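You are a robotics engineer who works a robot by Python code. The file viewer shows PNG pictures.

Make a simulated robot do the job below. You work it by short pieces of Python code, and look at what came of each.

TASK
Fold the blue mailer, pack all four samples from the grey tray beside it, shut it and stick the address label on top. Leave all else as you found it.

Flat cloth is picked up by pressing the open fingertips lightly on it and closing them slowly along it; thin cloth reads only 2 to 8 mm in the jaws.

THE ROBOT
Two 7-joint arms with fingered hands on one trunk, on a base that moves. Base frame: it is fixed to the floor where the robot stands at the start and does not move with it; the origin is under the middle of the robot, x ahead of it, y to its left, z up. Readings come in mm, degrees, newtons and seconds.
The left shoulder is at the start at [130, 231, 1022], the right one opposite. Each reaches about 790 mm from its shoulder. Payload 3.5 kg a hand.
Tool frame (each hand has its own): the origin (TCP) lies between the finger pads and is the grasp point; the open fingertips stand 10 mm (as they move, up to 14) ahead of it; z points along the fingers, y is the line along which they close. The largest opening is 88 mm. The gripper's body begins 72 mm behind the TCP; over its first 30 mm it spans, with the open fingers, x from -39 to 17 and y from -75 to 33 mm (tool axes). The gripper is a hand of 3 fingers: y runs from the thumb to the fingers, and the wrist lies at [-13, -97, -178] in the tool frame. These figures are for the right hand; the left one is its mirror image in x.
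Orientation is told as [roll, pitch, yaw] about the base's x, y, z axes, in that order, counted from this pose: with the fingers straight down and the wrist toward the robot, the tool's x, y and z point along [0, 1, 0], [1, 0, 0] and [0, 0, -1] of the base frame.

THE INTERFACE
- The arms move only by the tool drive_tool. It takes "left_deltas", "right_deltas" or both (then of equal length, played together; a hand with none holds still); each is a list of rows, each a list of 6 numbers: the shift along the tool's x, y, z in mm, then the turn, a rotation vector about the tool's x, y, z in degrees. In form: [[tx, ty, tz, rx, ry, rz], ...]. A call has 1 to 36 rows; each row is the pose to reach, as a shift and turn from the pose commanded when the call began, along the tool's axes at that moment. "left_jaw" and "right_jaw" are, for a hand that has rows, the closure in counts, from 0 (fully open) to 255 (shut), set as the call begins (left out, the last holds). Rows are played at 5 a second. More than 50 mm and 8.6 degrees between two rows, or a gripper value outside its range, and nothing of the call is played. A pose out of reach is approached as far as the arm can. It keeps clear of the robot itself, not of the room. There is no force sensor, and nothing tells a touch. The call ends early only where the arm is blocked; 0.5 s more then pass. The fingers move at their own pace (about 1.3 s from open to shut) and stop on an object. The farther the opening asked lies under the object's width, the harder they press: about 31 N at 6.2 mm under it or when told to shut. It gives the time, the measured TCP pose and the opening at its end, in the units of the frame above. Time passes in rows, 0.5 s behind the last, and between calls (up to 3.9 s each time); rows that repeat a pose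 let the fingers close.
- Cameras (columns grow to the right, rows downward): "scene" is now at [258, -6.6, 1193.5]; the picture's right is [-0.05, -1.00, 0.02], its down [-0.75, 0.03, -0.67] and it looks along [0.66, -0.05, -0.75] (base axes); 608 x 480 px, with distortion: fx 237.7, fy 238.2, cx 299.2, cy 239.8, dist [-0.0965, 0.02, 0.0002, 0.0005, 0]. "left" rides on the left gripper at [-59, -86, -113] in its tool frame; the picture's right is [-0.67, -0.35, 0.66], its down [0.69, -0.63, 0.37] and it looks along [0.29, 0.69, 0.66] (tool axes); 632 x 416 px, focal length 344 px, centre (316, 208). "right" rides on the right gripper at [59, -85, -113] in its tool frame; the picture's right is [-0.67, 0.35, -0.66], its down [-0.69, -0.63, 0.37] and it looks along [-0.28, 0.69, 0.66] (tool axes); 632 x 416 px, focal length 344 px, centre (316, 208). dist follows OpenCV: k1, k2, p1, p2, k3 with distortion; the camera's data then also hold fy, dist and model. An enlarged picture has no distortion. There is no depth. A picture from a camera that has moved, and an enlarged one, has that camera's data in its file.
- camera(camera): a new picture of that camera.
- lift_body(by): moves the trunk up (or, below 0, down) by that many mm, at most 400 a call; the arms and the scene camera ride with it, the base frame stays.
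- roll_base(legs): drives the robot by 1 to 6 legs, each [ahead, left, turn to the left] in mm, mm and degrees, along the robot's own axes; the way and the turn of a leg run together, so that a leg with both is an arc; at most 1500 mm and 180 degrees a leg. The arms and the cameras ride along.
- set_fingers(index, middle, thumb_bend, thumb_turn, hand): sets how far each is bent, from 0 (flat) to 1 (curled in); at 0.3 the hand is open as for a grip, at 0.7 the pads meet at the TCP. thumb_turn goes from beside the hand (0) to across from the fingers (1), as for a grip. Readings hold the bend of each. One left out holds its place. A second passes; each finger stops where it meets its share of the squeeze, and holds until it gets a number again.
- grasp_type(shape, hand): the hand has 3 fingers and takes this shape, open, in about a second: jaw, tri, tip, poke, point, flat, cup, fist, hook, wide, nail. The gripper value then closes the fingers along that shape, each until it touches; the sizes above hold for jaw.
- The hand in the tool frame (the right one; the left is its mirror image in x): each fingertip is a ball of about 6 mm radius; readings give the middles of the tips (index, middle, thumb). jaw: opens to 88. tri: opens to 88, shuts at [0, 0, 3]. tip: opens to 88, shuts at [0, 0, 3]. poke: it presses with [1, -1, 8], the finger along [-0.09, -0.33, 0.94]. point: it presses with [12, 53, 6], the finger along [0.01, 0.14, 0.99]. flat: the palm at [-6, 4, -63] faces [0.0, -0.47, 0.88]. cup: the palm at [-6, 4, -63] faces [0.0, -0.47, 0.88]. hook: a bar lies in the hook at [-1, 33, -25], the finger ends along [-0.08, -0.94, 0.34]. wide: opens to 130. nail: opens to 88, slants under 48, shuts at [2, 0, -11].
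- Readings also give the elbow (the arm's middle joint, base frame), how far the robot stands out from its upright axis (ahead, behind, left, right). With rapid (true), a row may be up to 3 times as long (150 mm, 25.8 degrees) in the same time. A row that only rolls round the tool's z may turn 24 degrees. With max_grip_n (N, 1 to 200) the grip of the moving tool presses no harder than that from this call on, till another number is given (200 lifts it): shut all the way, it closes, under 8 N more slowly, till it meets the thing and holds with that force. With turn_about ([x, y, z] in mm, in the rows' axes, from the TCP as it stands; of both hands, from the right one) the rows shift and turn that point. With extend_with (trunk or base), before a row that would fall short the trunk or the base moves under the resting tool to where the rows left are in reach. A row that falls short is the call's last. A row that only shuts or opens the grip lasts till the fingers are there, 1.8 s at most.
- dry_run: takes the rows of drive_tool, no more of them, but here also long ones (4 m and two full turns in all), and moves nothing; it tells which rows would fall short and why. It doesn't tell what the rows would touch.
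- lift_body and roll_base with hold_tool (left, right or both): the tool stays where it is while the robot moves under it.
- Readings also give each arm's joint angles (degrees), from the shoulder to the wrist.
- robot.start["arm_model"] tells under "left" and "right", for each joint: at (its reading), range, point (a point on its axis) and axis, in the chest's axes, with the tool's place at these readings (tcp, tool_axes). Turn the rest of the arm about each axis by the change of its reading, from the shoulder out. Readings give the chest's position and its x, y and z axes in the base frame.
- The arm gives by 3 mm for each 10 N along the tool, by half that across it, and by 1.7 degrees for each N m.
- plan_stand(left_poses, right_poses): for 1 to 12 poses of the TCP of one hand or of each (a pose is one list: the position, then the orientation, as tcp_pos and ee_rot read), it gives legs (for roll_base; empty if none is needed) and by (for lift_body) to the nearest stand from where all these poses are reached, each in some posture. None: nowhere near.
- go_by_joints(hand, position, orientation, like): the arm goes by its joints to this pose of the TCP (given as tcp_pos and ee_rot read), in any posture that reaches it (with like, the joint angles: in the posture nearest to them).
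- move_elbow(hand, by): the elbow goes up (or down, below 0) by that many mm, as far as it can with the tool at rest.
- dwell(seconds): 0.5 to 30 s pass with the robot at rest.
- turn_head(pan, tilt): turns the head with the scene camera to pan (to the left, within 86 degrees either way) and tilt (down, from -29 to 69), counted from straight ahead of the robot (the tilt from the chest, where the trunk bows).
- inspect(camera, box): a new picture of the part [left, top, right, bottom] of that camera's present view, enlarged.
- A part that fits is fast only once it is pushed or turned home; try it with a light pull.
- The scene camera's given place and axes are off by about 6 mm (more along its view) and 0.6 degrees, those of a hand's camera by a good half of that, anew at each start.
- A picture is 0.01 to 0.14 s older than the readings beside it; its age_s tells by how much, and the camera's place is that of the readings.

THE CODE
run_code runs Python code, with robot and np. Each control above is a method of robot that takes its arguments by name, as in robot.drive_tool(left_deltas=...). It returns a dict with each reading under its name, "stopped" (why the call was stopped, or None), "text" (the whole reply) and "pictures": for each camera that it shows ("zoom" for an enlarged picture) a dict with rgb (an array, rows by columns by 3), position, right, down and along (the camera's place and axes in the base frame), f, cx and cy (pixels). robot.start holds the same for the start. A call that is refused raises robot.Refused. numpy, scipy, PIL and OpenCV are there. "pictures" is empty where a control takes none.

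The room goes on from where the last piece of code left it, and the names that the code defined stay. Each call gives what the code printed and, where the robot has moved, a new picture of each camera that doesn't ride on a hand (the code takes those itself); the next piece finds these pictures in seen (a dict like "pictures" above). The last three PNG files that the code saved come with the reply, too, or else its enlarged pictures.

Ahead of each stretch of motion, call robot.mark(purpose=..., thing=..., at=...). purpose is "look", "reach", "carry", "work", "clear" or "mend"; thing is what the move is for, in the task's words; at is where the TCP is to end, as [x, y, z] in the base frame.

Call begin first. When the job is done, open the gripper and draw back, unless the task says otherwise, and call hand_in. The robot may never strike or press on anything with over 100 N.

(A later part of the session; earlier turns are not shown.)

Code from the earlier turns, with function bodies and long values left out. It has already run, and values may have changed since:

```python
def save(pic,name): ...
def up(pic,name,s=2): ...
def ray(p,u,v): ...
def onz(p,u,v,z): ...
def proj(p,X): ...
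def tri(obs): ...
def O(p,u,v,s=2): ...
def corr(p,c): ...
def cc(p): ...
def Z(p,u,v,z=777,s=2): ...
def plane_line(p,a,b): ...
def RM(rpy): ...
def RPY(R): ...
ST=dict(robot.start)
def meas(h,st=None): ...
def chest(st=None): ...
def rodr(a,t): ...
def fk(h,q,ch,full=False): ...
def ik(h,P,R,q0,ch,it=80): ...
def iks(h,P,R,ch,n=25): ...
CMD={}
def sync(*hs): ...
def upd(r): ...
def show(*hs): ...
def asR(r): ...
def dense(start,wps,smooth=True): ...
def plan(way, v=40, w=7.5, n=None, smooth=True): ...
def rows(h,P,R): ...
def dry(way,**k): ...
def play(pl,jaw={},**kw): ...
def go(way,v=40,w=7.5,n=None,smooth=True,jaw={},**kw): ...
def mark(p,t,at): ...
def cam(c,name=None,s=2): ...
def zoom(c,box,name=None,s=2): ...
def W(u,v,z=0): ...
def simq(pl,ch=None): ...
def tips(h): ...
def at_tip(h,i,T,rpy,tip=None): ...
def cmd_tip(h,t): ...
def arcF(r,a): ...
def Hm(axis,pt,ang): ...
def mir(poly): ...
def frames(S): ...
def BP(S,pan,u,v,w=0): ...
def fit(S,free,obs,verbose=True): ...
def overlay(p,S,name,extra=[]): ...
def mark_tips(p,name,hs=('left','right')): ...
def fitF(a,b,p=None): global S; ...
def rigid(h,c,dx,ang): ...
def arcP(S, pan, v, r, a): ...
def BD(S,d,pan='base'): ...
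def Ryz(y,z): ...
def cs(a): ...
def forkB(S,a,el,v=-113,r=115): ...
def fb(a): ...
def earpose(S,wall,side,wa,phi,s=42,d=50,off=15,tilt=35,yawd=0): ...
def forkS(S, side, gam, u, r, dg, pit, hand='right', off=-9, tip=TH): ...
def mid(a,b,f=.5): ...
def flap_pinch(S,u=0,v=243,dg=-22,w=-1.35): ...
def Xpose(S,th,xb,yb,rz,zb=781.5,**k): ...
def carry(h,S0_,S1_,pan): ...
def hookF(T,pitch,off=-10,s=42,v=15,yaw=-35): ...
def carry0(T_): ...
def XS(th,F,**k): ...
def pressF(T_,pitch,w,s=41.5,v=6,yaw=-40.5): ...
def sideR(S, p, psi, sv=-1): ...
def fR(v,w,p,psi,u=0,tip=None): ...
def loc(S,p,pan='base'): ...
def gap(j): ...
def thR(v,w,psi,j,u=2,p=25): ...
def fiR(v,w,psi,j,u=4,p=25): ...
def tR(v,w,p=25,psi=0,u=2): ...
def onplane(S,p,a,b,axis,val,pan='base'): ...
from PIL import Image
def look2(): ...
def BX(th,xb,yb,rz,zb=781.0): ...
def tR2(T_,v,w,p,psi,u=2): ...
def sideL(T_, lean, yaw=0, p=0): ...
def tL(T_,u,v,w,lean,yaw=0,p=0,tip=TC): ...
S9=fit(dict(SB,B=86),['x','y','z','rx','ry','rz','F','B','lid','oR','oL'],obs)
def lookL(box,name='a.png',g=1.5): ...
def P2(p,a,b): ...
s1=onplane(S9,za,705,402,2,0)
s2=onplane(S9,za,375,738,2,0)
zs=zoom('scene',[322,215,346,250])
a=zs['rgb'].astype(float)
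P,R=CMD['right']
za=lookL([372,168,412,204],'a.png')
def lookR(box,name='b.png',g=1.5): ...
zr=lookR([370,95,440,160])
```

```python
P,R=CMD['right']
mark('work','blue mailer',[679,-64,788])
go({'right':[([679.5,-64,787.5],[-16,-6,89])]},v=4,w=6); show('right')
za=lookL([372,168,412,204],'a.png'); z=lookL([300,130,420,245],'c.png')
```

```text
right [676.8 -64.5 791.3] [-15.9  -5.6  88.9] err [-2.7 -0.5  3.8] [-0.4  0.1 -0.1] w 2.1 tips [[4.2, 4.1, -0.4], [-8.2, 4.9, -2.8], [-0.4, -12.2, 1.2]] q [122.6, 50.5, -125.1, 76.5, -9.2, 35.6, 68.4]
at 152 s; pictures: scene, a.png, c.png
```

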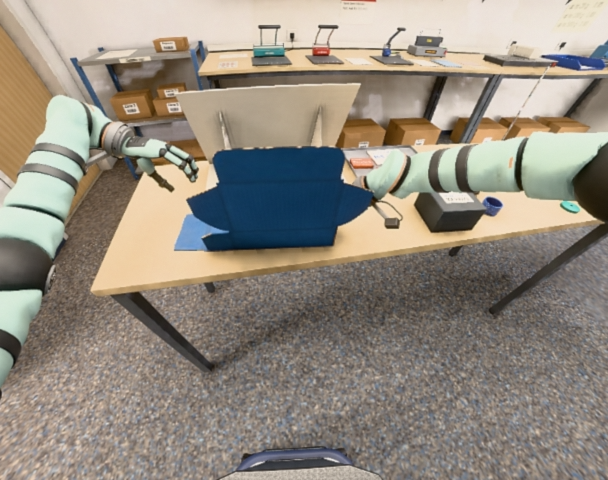

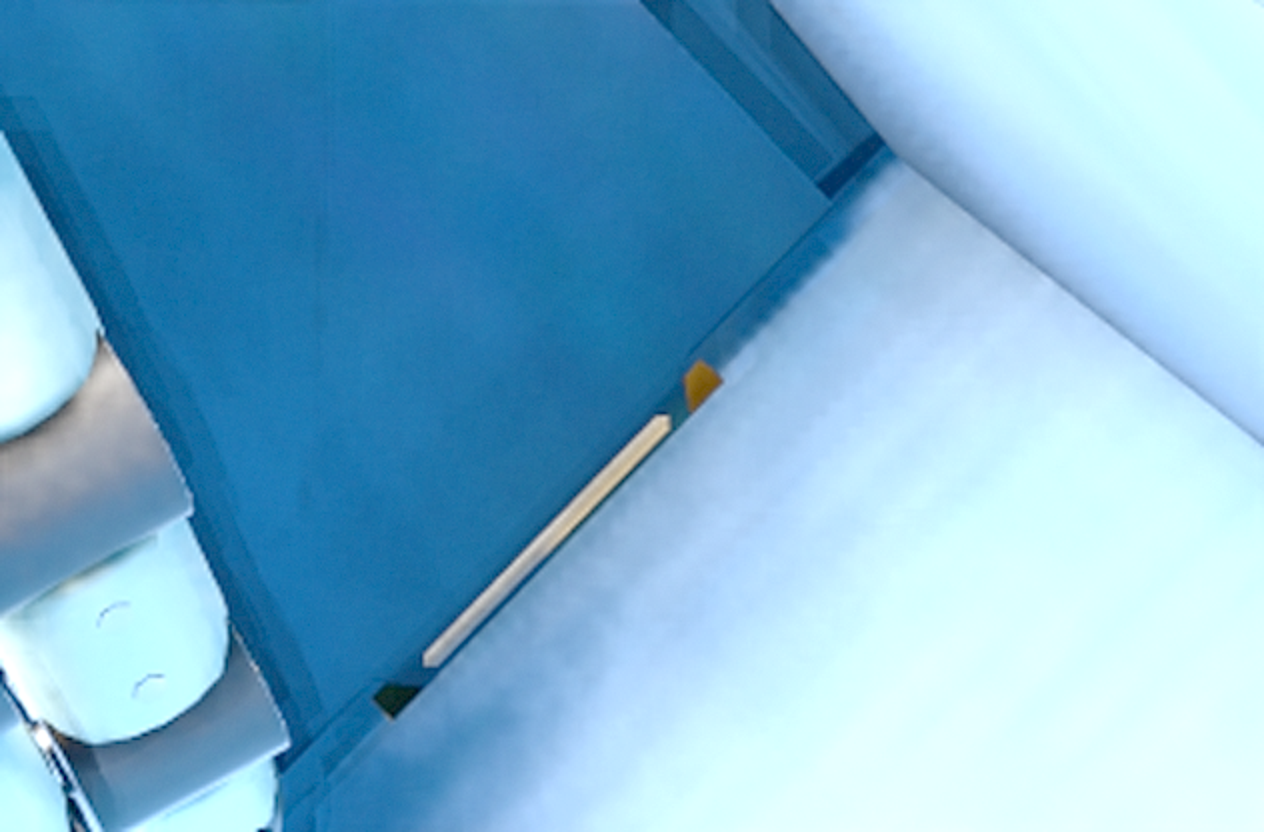

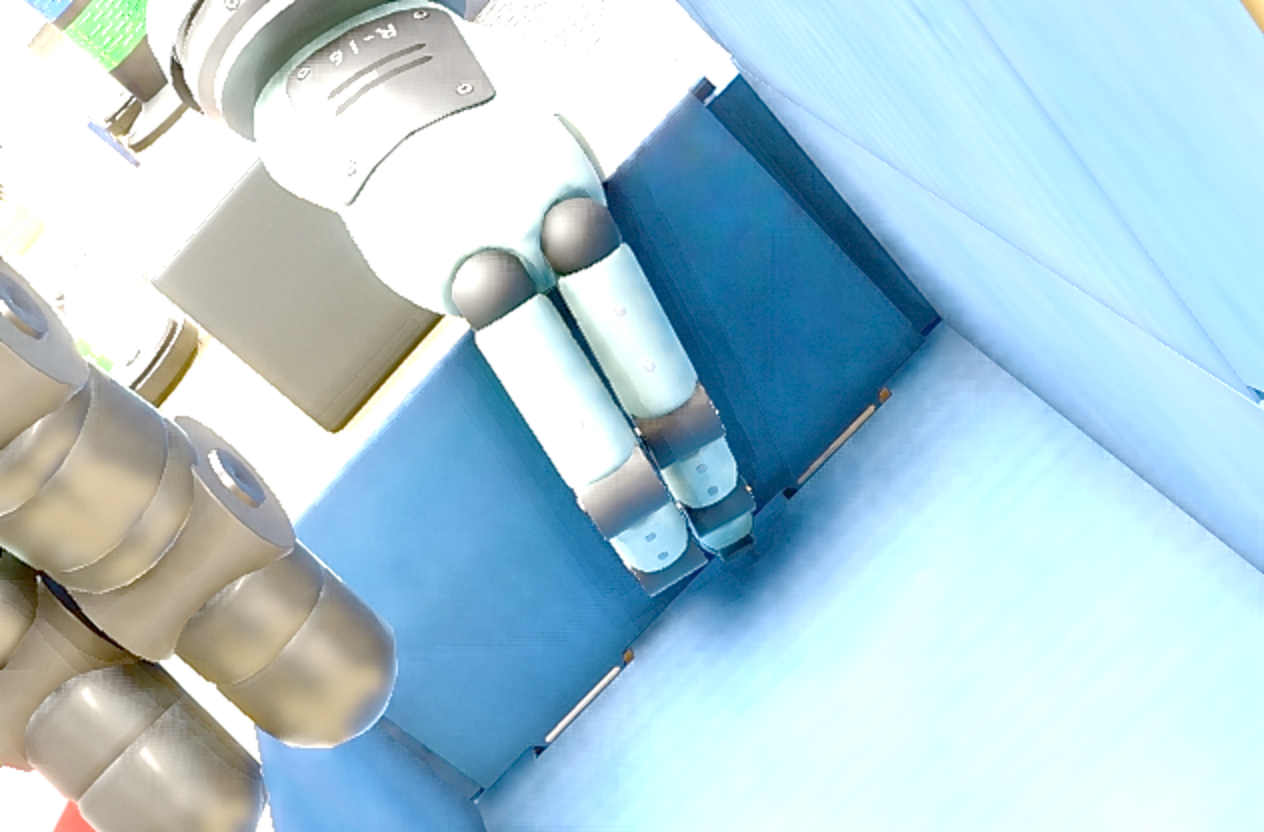

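```python
r=upd(robot.set_fingers(index=0.6,middle=0.6,hand='right')); show('right'); print(ST['right_bend'])
za=lookL([372,168,412,204],'a.png'); z=lookL([300,130,420,245],'c.png')
```

```text
right [675.6 -63.7 791.7] [-15.9  -5.7  88.9] err [-3.9  0.3  4.2] [-0.3  0.1 -0.1] w 15.3 tips [[3.7, 17.2, -0.4], [-7.0, 20.1, -0.5], [-1.2, -12.4, 2.4]] q [122.4, 50.6, -125.1, 76.6, -9.2, 35.5, 68.3]
[0.63, 0.59, 0.62, 1.0]
at 153 s; pictures: scene, a.png, c.png
```

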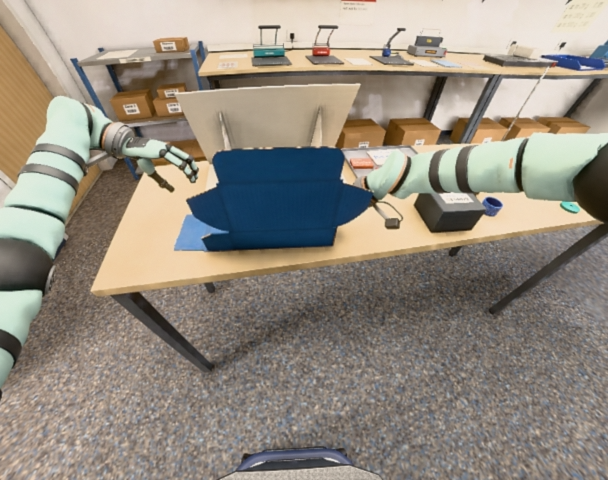

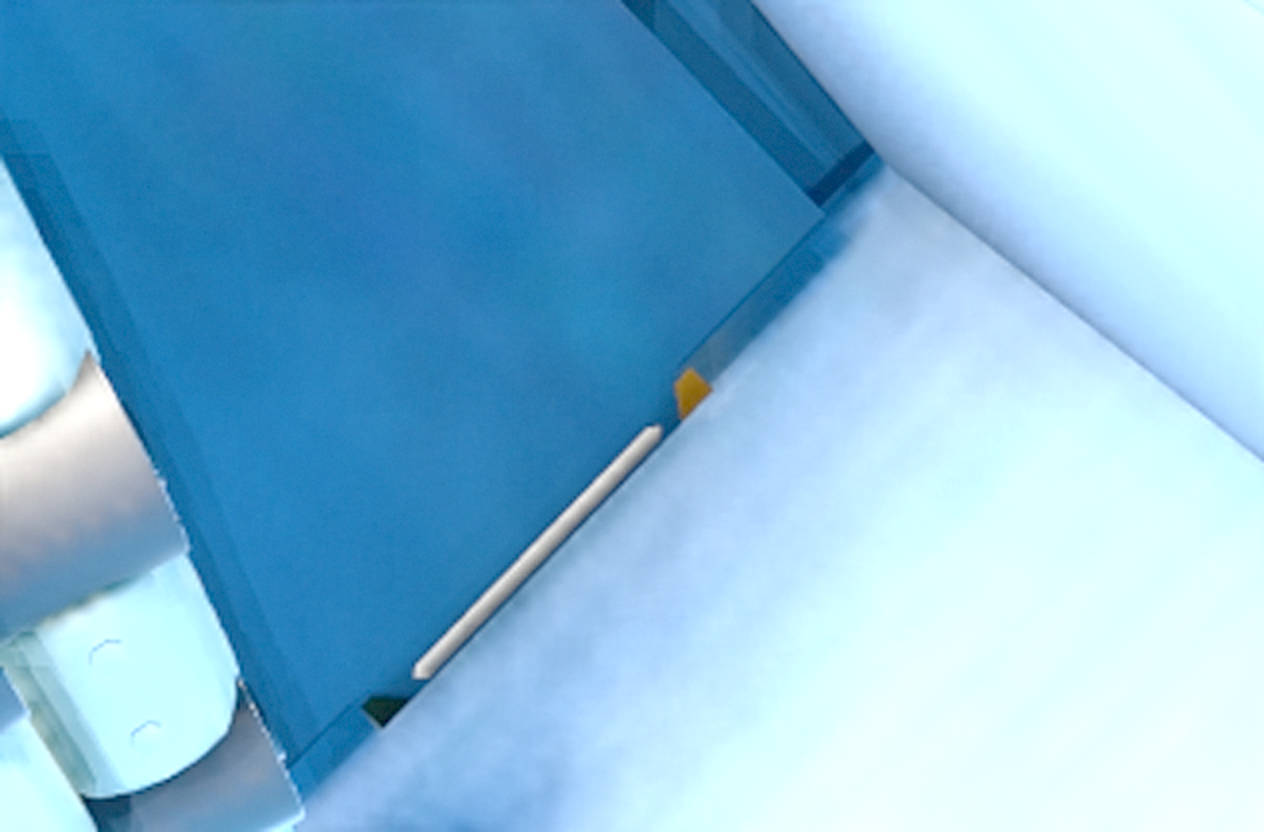

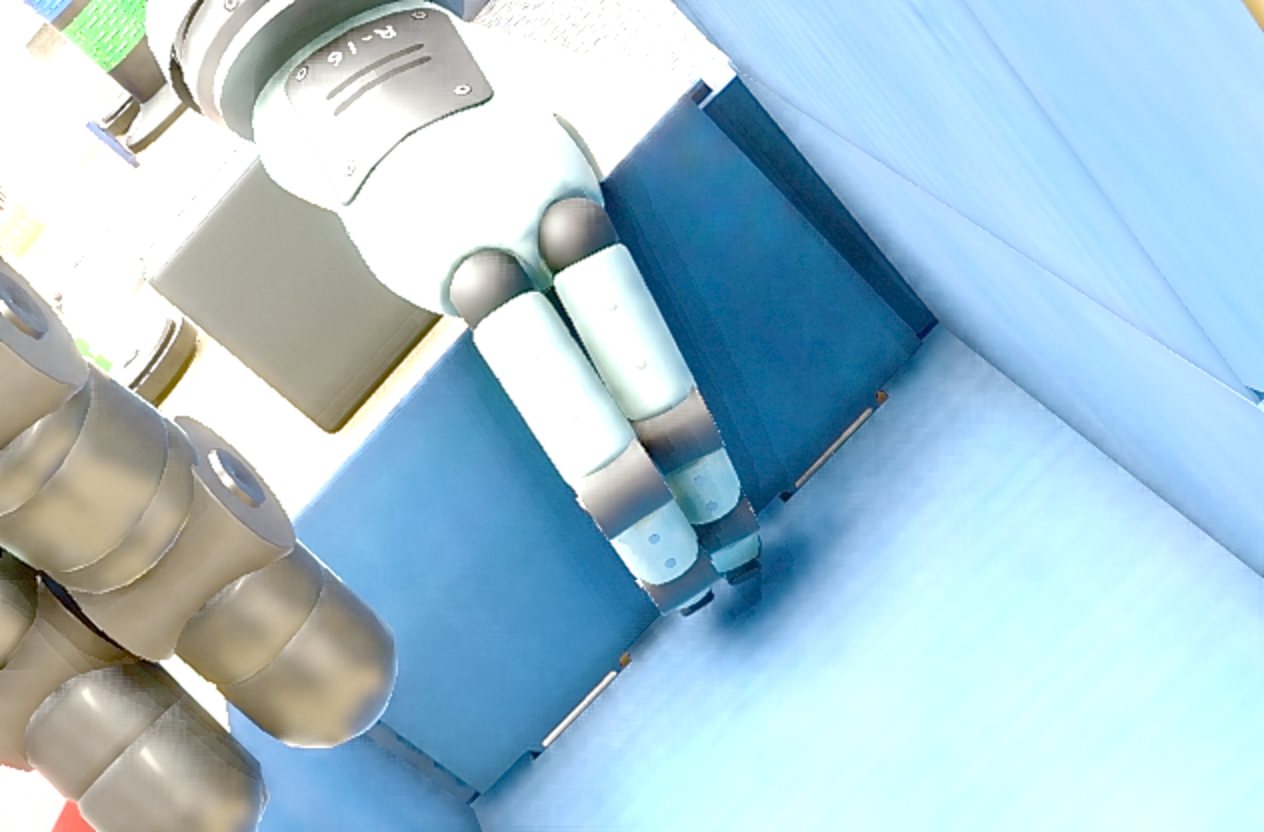

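```python
S=dict(S9); S.update(x=676,y=43,rz=-0.5,rx=0,bR=82,iR=98,oR=90,B=82,lid=0)
pr=([680,-53,806],[-6,0,90])
mark('reach','blue mailer',pr[0])
go({'right':[pr]},v=4.5,jaw={'right':0})
mark('reach','blue mailer',CMD['left'][0]+[95,0,0])
r=upd(robot.roll_base(legs=[[95,0,0]],hold_tool='right')); print(r['stopped'],ST['robot x, y, heading'] if 'robot x, y, heading' in ST else [k for k in ST]); show()
L9=cam('left');R9=cam('right');S9p=zoom('scene',[130,110,450,380])
overlay(S9p,S,'a.png');overlay(R9,S,'b.png');overlay(L9,S,'c.png')
```

```text
None [100.5, 34.3, 0.1]
left [771.  246.1 921.5] [ -0.2 -25.  -94.1] err [93.6 -2.2  1.9] [ 0.   0.2 -0.2] w 47.1 tips [[-5.2, 30.4, 3.4], [9.0, 30.5, 3.2], [0.1, -31.1, 1.9]] q [88.7, 43.1, -14.4, 38.3, 152.2, -130.3, -28.2]
right [674.5 -52.7 805.3] [-6.2  0.1 90.2] err [-5.5  0.3 -0.7] [-0.1 -0.2  0.2] w 87.1 tips [[5.3, 45.4, 3.1], [-9.2, 50.4, 3.5], [-0.5, -50.8, 1.3]] q [135.8, 53.0, -133.7, 96.4, -14.2, 32.7, 84.3]
at 158 s; pictures: scene, a.png, b.png, c.png
```

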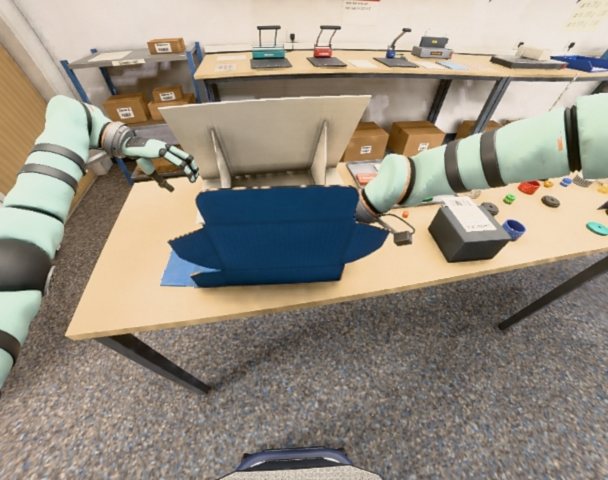

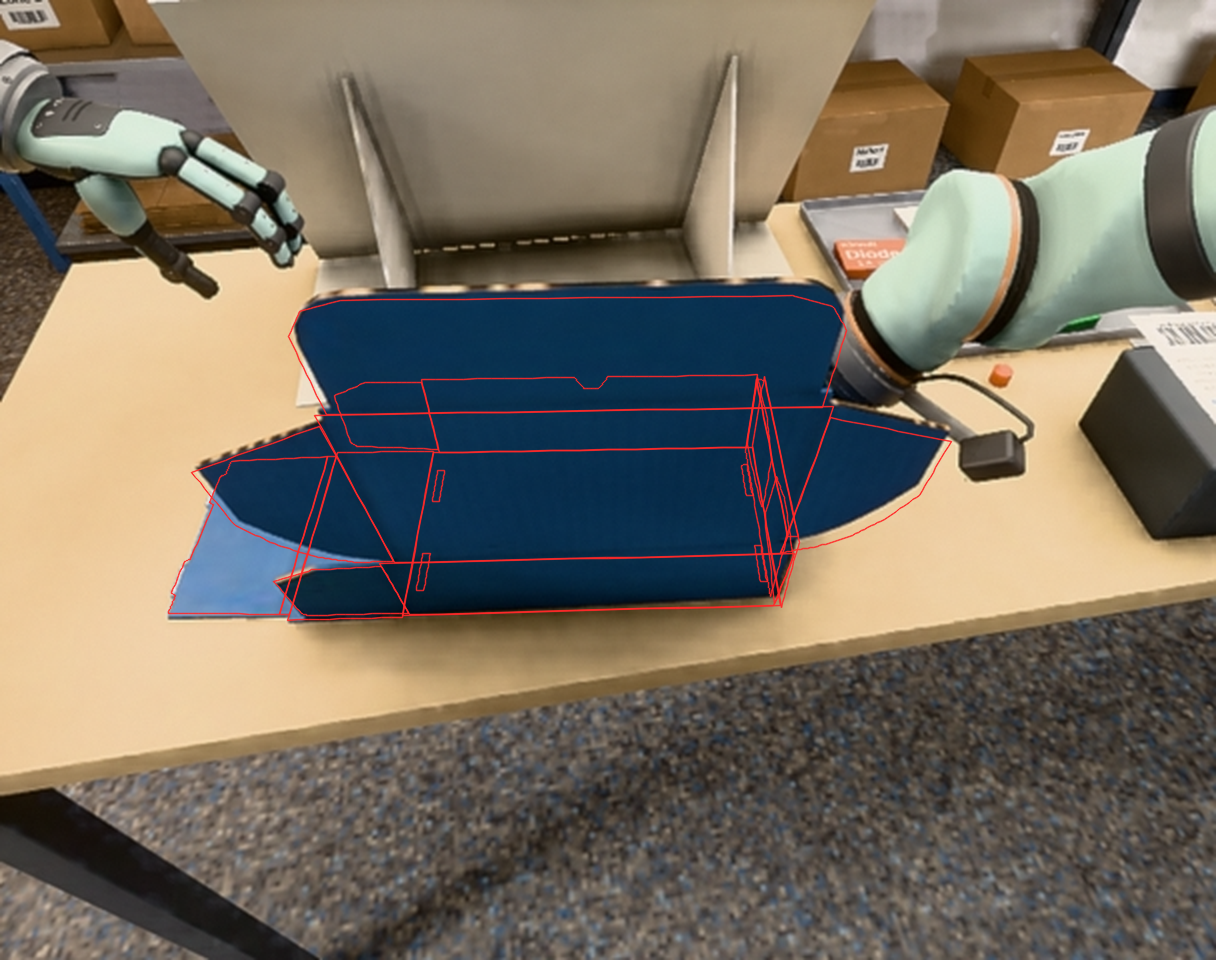

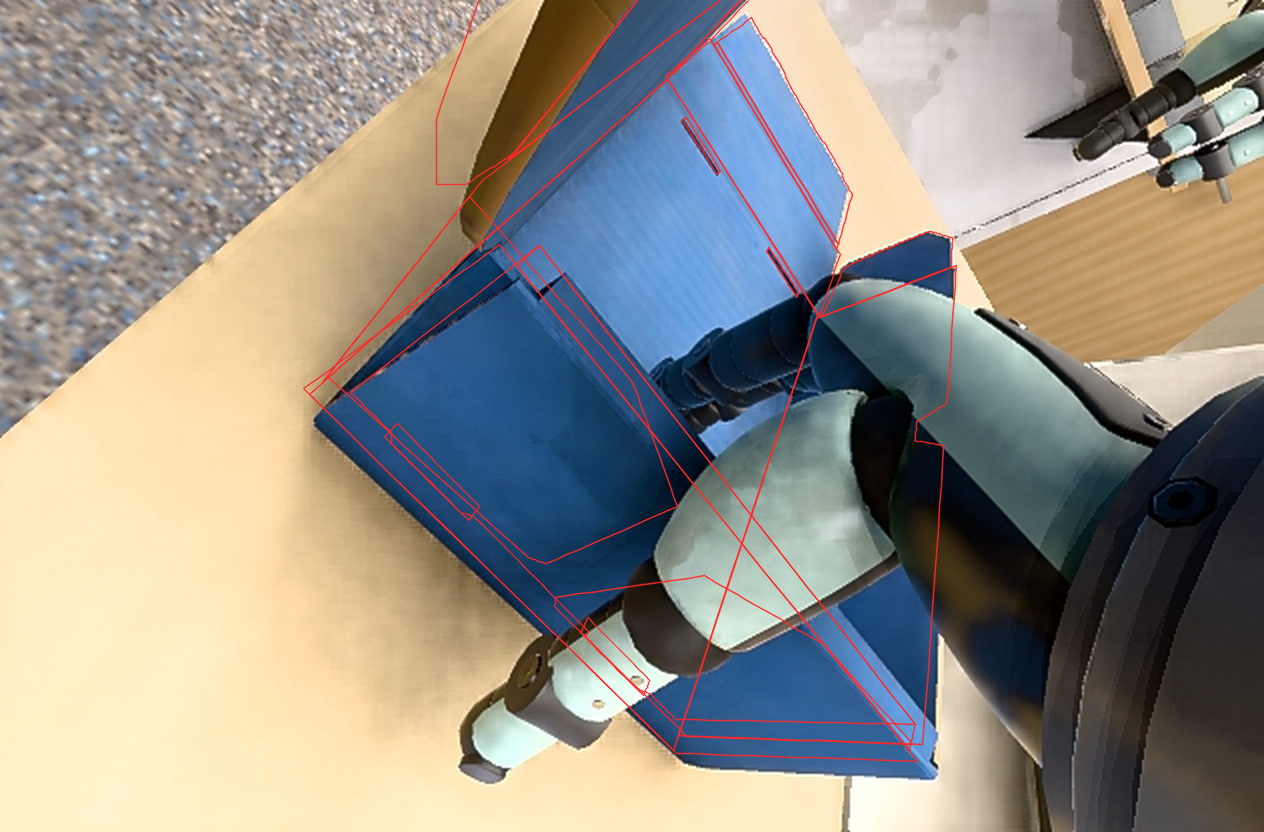

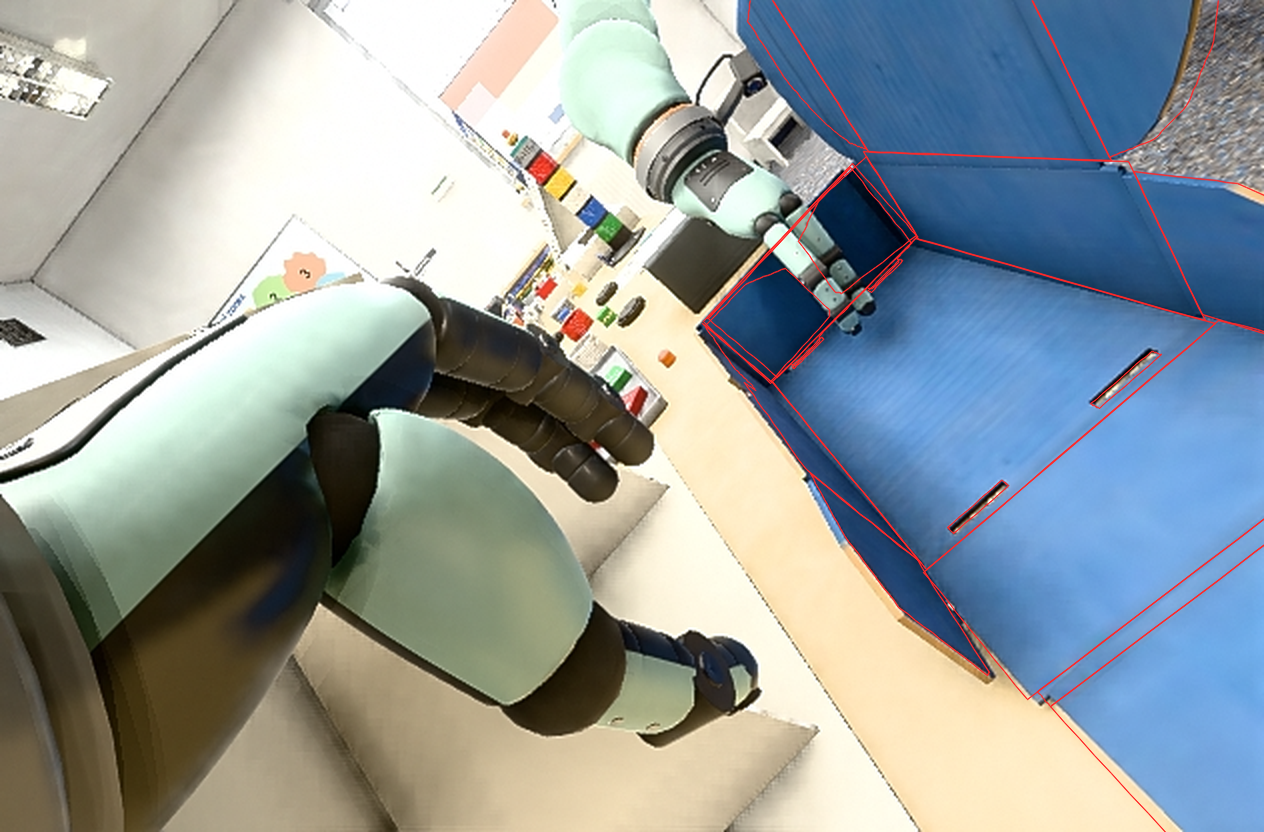

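```python
sync('left','right')
obs=[(('dR',-238.3,-161.6),S9p,948,430),(('dL',-238.3,161.6),S9p,195,466),(('iL',-61.3,255.4),S9p,167,616),(('BeL',-117,173.3),S9p,275,581),(('oR',-68,-115.2,-2.7),R9,313,421),(('oR',68,-115.2,-2.7),R9,682,765),(('oR',68,-183,-2.7),R9,937,779),(('iL',-61.3,255.4),R9,745,15),(('iL',61.3,255.4),R9,847,191),(('oL',68,183),L9,1035,698),(('base',-49.2,105),L9,1153,349),(('base',49.2,105),L9,948,528),(('base',-66.5,-109),L9,915,238),(('B',-136.3,111),L9,1124,166),(('FeL',117,173.3),L9,993,676),(('FeL',130.4,148.6),L9,908,610),(('F',134.8,111),L9,808,477)]
S=fit(S,['x','y','z','rx','ry','rz','F','B','lid','FeL','BeL'],obs)
overlay(L9,S,'b.png');overlay(R9,S,'c.png')
print([BP(S,'base',u,v,-2.7).round(1) for u in (-66,66) for v in (-115,115)])
for t in tips('right'): print(loc(S,t))
```

```text
{'x': 678.6, 'y': 43.1, 'z': 780.5, 'rz': 0.8, 'ry': 0.8, 'rx': -0.5, 'F': 87.9, 'B': 82.1, 'FeL': 1.4, 'FeR': 88.2, 'lid': -0.1, 'dR': 1.3, 'BeR': 88.7, 'BeL': 0.8, 'dL': -7.2, 'oR': 90.0, 'bR': 82.0, 'iR': 98.0, 'oL': 0.3} res [  7.   4.   3.   1.   5.   3.   9.   1.   2.   8.   4.   4.   6.   2.
 102.  90.   1.]
[array([614.7, -71.6, 779.7]), array([611.7, 156.1, 777.8]), array([745.4, -69.9, 777.9]), array([742.4, 157.8, 776. ])]
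[-10.2 -51.   20.7]
[  4.4 -46.1  22.1]
[  -5.6 -148.3   22.5]
at 158 s; pictures: b.png, c.png
```

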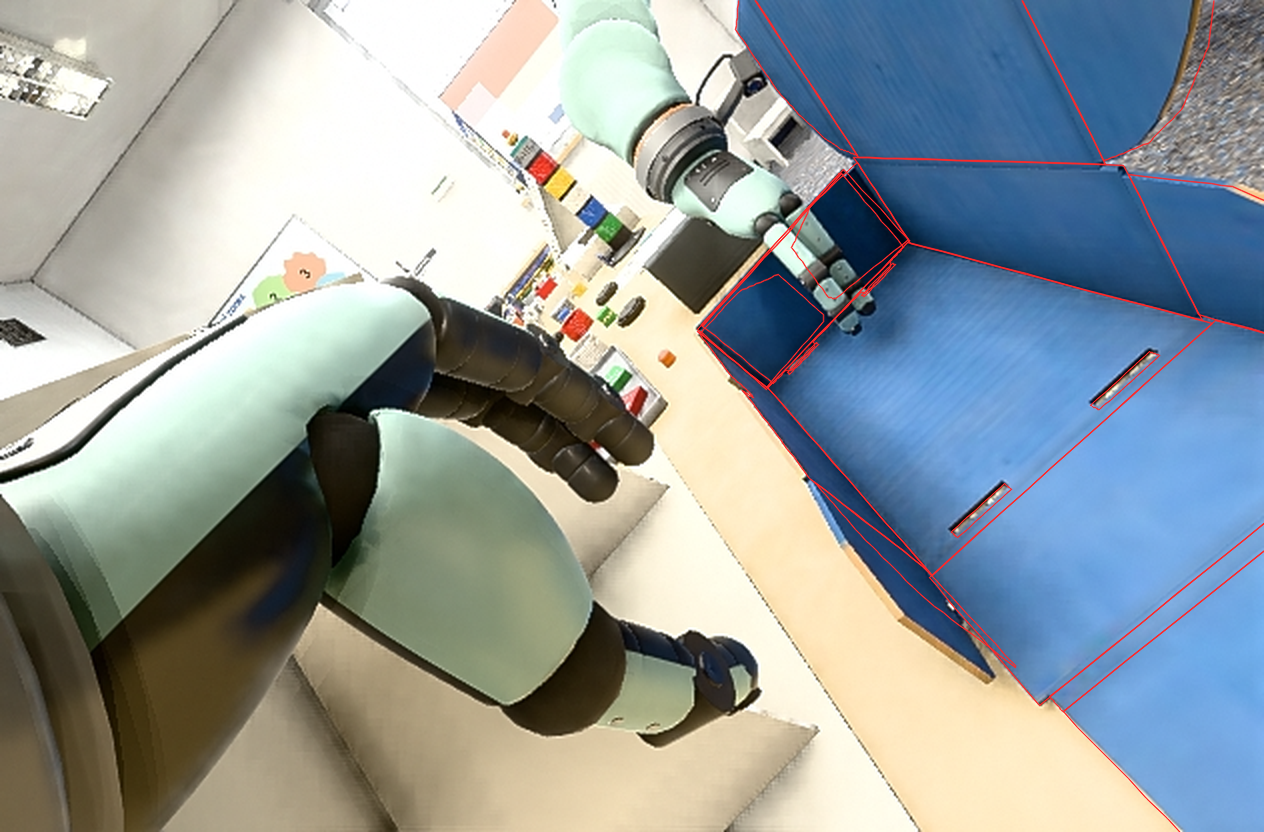

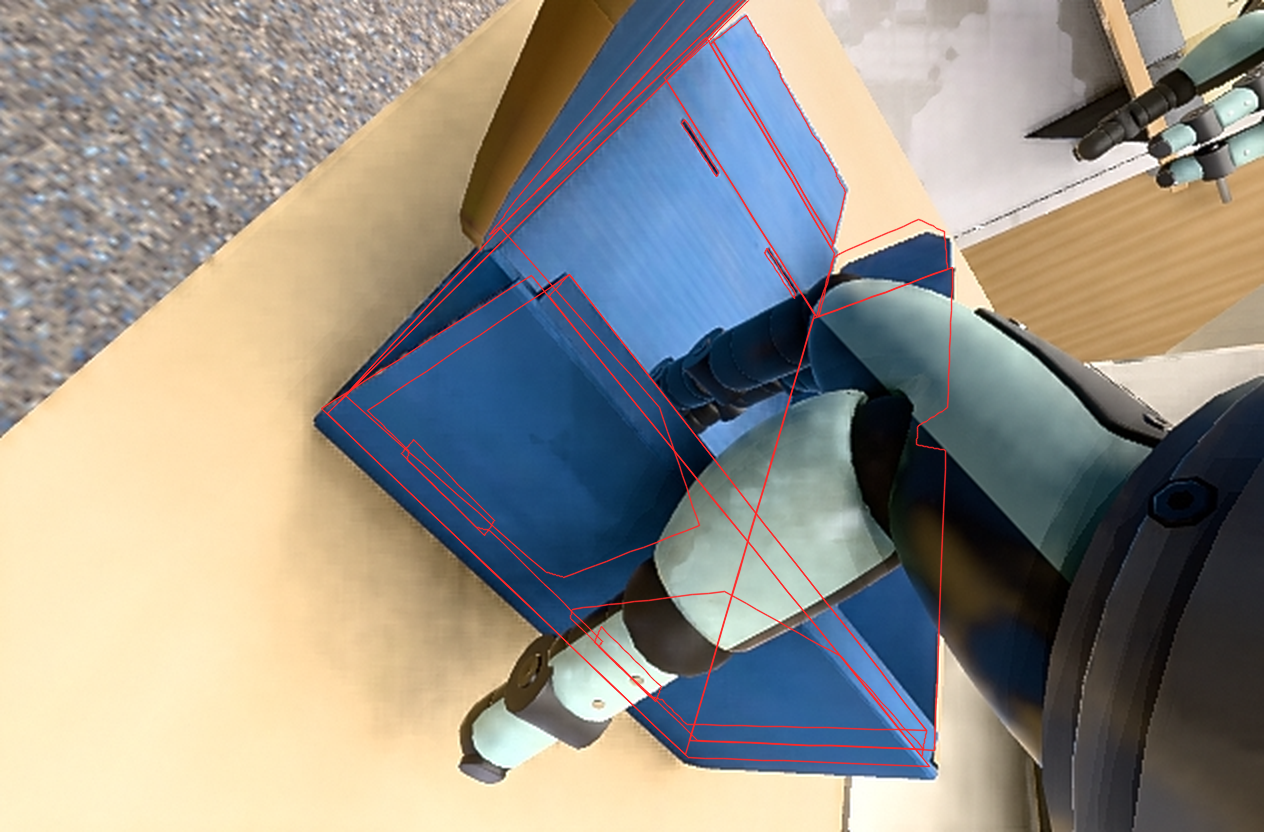

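```python
S.update(rx=0,ry=0,z=780.8,FeL=-5,BeL=0,dL=-3)
prR=at_tip('right',0,BP(S,'base',0,-53,-3.5),[-3,2,90.8],np.array([-2,48,3.3]))
wF=[tL(S,97,178,60,25),tL(S,95,162,26,25),tL(S,60,160,25,25),tL(S,35,152,25,25),tL(S,22,135,25,25),tL(S,18,110,25,25),tL(S,20,85,25,25),tL(S,28,70,25,25)]
way={'left':wF,'right':[(prR[0]+[0,0,8],prR[1])]+[prR]*7}
vv=[20,14,16,18,18,18,18,12]
dry(way,v=vv); simq(plan(way,v=vv)); print(prR[0])
wB=[tL(S,5,85,25,28),tL(S,-18,130,27,33),tL(S,-30,190,30,35),tL(S,-70,215,30,35),tL(S,-108,200,28,35),tL(S,-105,166,25,35),tL(S,-72,163,25,35),tL(S,-45,155,25,35),tL(S,-28,137,25,35),tL(S,-22,110,25,35),tL(S,-24,85,25,33),tL(S,-34,68,25,32)]
for P,R in wF+wB: print(P.round(0),(P+R@[13,-97,-178]).round(0),(P+R@[-59,-86,-113]).round(0))
```

```text
16 rows: every row is in reach
left fingertips at the last pose, as now bent (base frame): [[699.0, 86.0, 817.0], [713.0, 87.0, 817.0], [704.0, 142.0, 792.0]]
right fingertips at the last pose, as now bent (base frame): [[674.0, -12.0, 778.0], [688.0, -8.0, 779.0], [680.0, -109.0, 784.0]]
left 0 [  85.9   41.6  -13.6   40.   148.  -125.9  -31.3] 0.0 [514.  382.8 955.1]
left 4 [  76.1   37.9  -11.7   48.   137.2 -113.   -38.2] 0.2 [499.2 381.7 902. ]
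left 8 [  66.1   38.8  -10.9   64.3  135.1 -107.3  -34.7] 0.0 [470.5 401.3 862.1]
left 12 [ 59.3  37.5 -11.8  82.  129.  -99.2 -27.6] 0.0 [448.5 404.7 832.5]
left 15 [ 62.9  32.7 -14.3  79.4 123.8 -96.3 -27.2] 0.0 [463.7 376.5 833.2]
right 0 [ 134.4   52.4 -133.5   94.9  -14.4   33.9   83.6] 0.2 [ 491.  -293.4 1151.4]
right 4 [ 132.5   50.1 -133.9   91.5  -15.    37.3   82.9] 0.0 [ 498.7 -284.7 1142.2]
right 8 [ 131.8   50.  -133.7   91.4  -14.9   36.8   82.7] 0.0 [ 500.3 -284.5 1139. ]
right 12 [ 131.8   50.  -133.7   91.4  -14.9   36.8   82.7] 0.0 [ 500.3 -284.5 1139. ]
right 15 [ 131.8   50.  -133.7   91.4  -14.9   36.8   82.7] 0.0 [ 500.3 -284.5 1139. ]
[677.8 -57.2 782.2]
[772. 222. 843.] [783. 385. 963.] [712. 347. 909.]
[770. 206. 809.] [781. 369. 930.] [710. 331. 875.]
[736. 204. 808.] [747. 367. 929.] [675. 328. 874.]
[711. 195. 808.] [722. 359. 929.] [651. 320. 874.]
[699. 178. 808.] [709. 342. 929.] [638. 303. 874.]
[695. 154. 808.] [706. 317. 929.] [634. 278. 874.]
[697. 129. 808.] [708. 292. 929.] [637. 254. 874.]
[705. 114. 808.] [716. 277. 929.] [645. 239. 874.]
[682. 129. 808.] [693. 298. 920.] [622. 257. 868.]
[659. 173. 810.] [670. 352. 906.] [598. 306. 858.]
[646. 233. 813.] [657. 414. 903.] [586. 367. 856.]
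[606. 257. 813.] [617. 438. 903.] [546. 391. 856.]
[569. 241. 811.] [580. 423. 901.] [508. 376. 854.]
[572. 208. 808.] [583. 390. 898.] [512. 342. 851.]
[605. 205. 808.] [616. 387. 898.] [544. 340. 851.]
[632. 198. 808.] [643. 379. 898.] [571. 332. 851.]
[649. 180. 808.] [660. 362. 898.] [588. 315. 851.]
[655. 153. 808.] [666. 335. 898.] [595. 288. 851.]
[654. 129. 808.] [664. 307. 905.] [593. 261. 856.]
[644. 112. 808.] [655. 288. 908.] [583. 244. 858.]
at 158 s; pictures: scene
```

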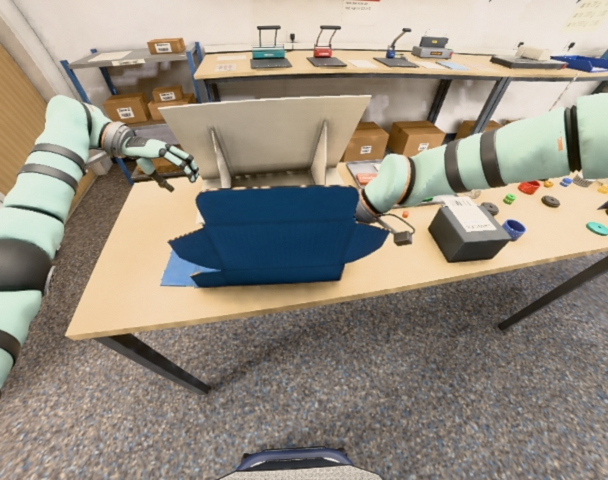

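```python
mark('work','blue mailer',wF[-1][0])
wF[0]=tL(S,99,178,60,25);wF[1]=tL(S,98,162,26,25)
way['left']=wF
go(way,v=vv,jaw={'left':255}); show()
L9=cam('left');R9=cam('right');
overlay(R9,dict(S,FeL=160),'b.png');overlay(L9,dict(S,FeL=160),'c.png')
```

```text
left [702.9 114.1 807.5] [  0.2 -25.  -89.4] err [-2.5  0.  -0.8] [ 0.  -0.2 -0.1] w 0.1 tips [[-5.5, -2.3, 1.9], [9.2, -1.1, 1.0], [0.7, 0.6, -0.4]] q [62.7, 33.2, -14.5, 79.5, 124.4, -96.0, -27.8]
right [678.  -58.2 792. ] [-3.4  0.1 90.9] err [ 0.2 -1.   9.8] [ 1.9 -0.4  0.1] w 88.2 tips [[4.5, 49.8, 2.0], [-9.2, 50.4, 3.5], [-0.5, -50.8, 1.3]] q [131.9, 51.5, -132.5, 91.5, -14.7, 37.8, 81.7]
at 162 s; pictures: scene, b.png, c.png
```

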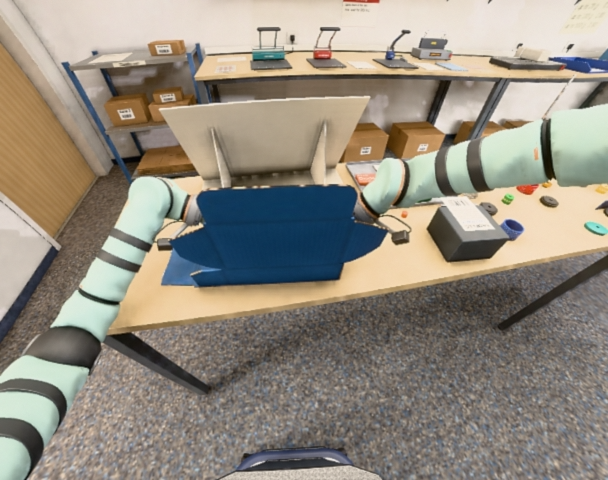

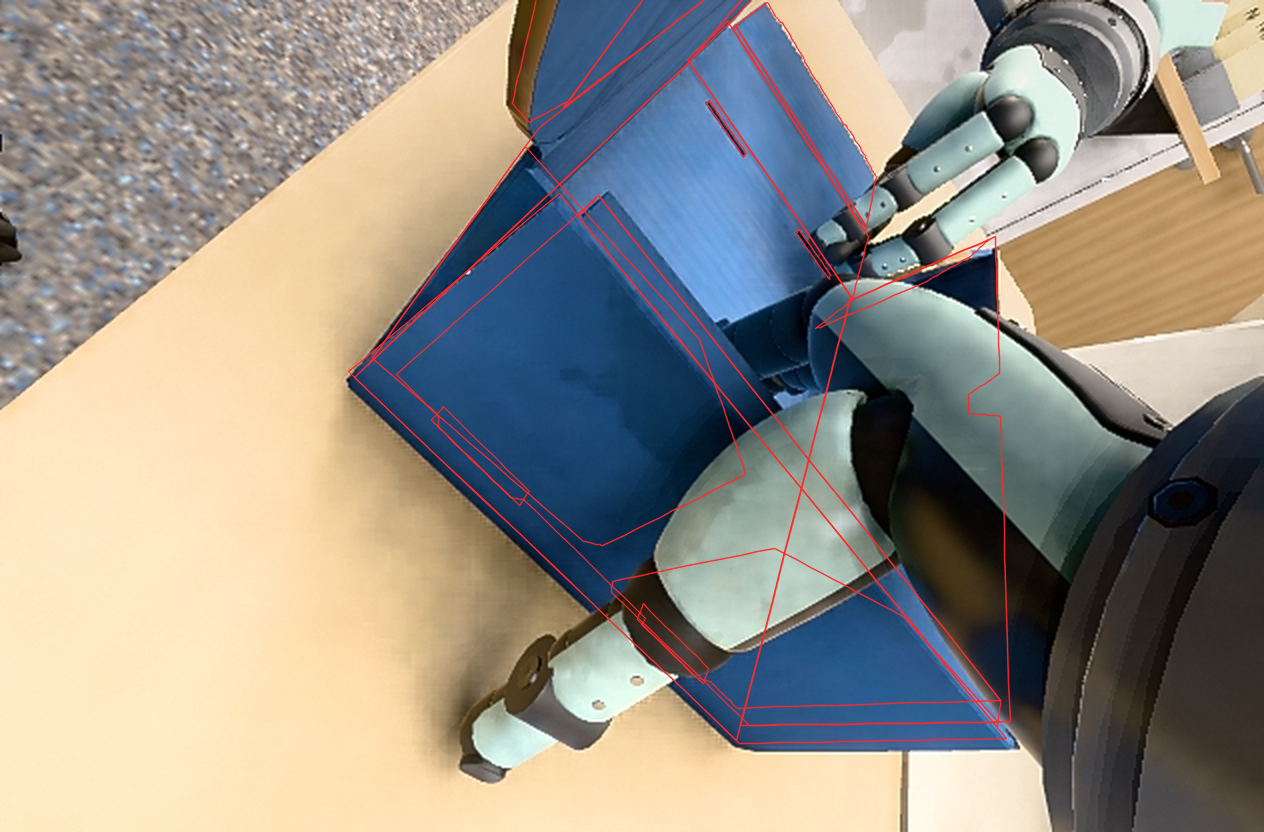

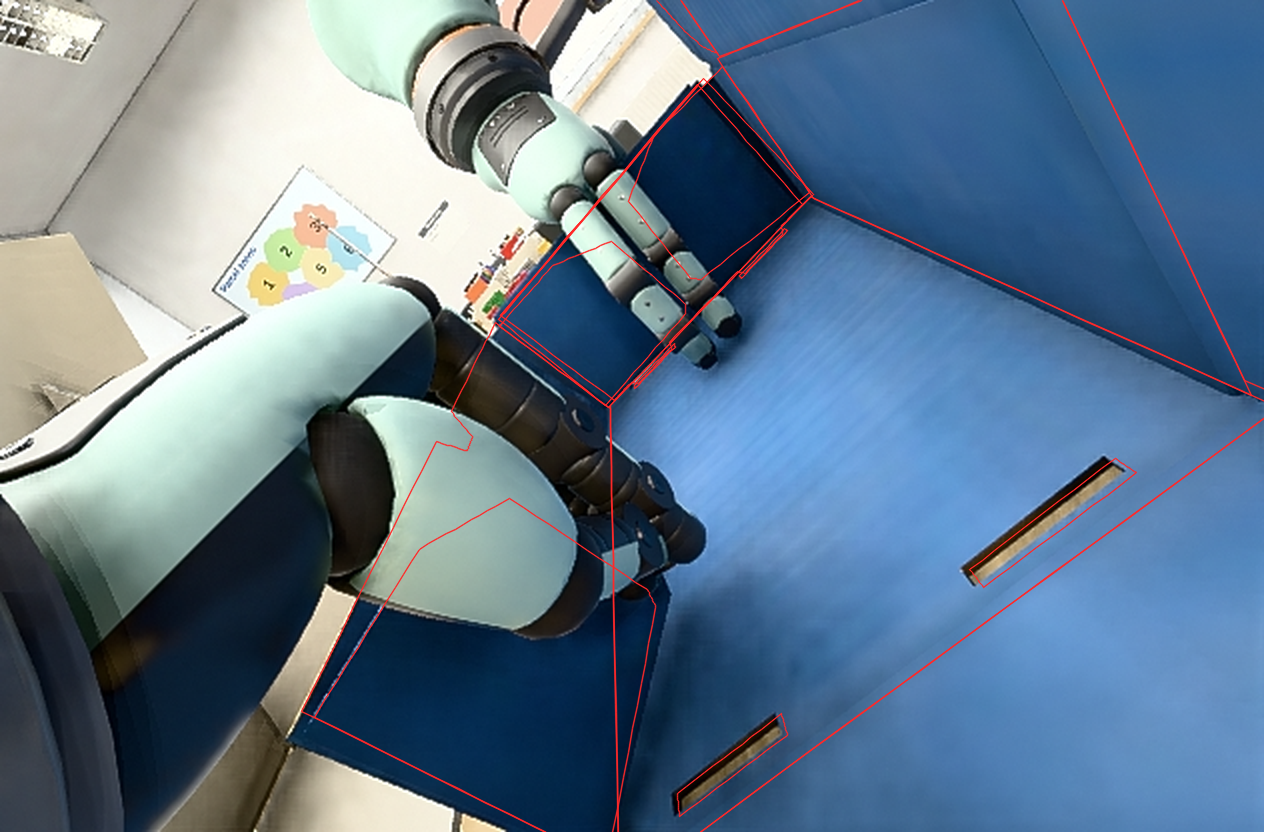

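```python
mark('reach','blue mailer',wB[5][0])
dry({'left':wB[:6]},v=[25,35,35,30,25,18])
go({'left':wB[:6]},v=[25,35,35,30,25,18]); show('left'); print(ST['left_elbow'])
L9=cam('left');R9=cam('right');S9p=zoom('scene',[130,170,330,330],'a.png')
overlay(R9,dict(S,FeL=85),'b.png');overlay(L9,dict(S,FeL=85),'c.png')
```

```text
10 rows: every row is in reach
left fingertips at the last pose, as now bent (base frame): [[566.0, 209.0, 804.0], [580.0, 209.0, 805.0], [572.0, 208.0, 807.0]]
left [571.6 207.6 804.9] [  0.4 -35.1 -89.7] err [-0.9 -0.2 -3.1] [-0.1 -0.3 -0.2] w 0.1 tips [[-5.5, -2.3, 1.9], [9.2, -1.1, 1.0], [1.4, 1.6, -0.2]] q [32.5, 43.9, 1.9, 108.3, 139.8, -94.7, -29.3]
[326.6, 469.1, 788.3]
at 165 s; pictures: scene, a.png, b.png, c.png
```

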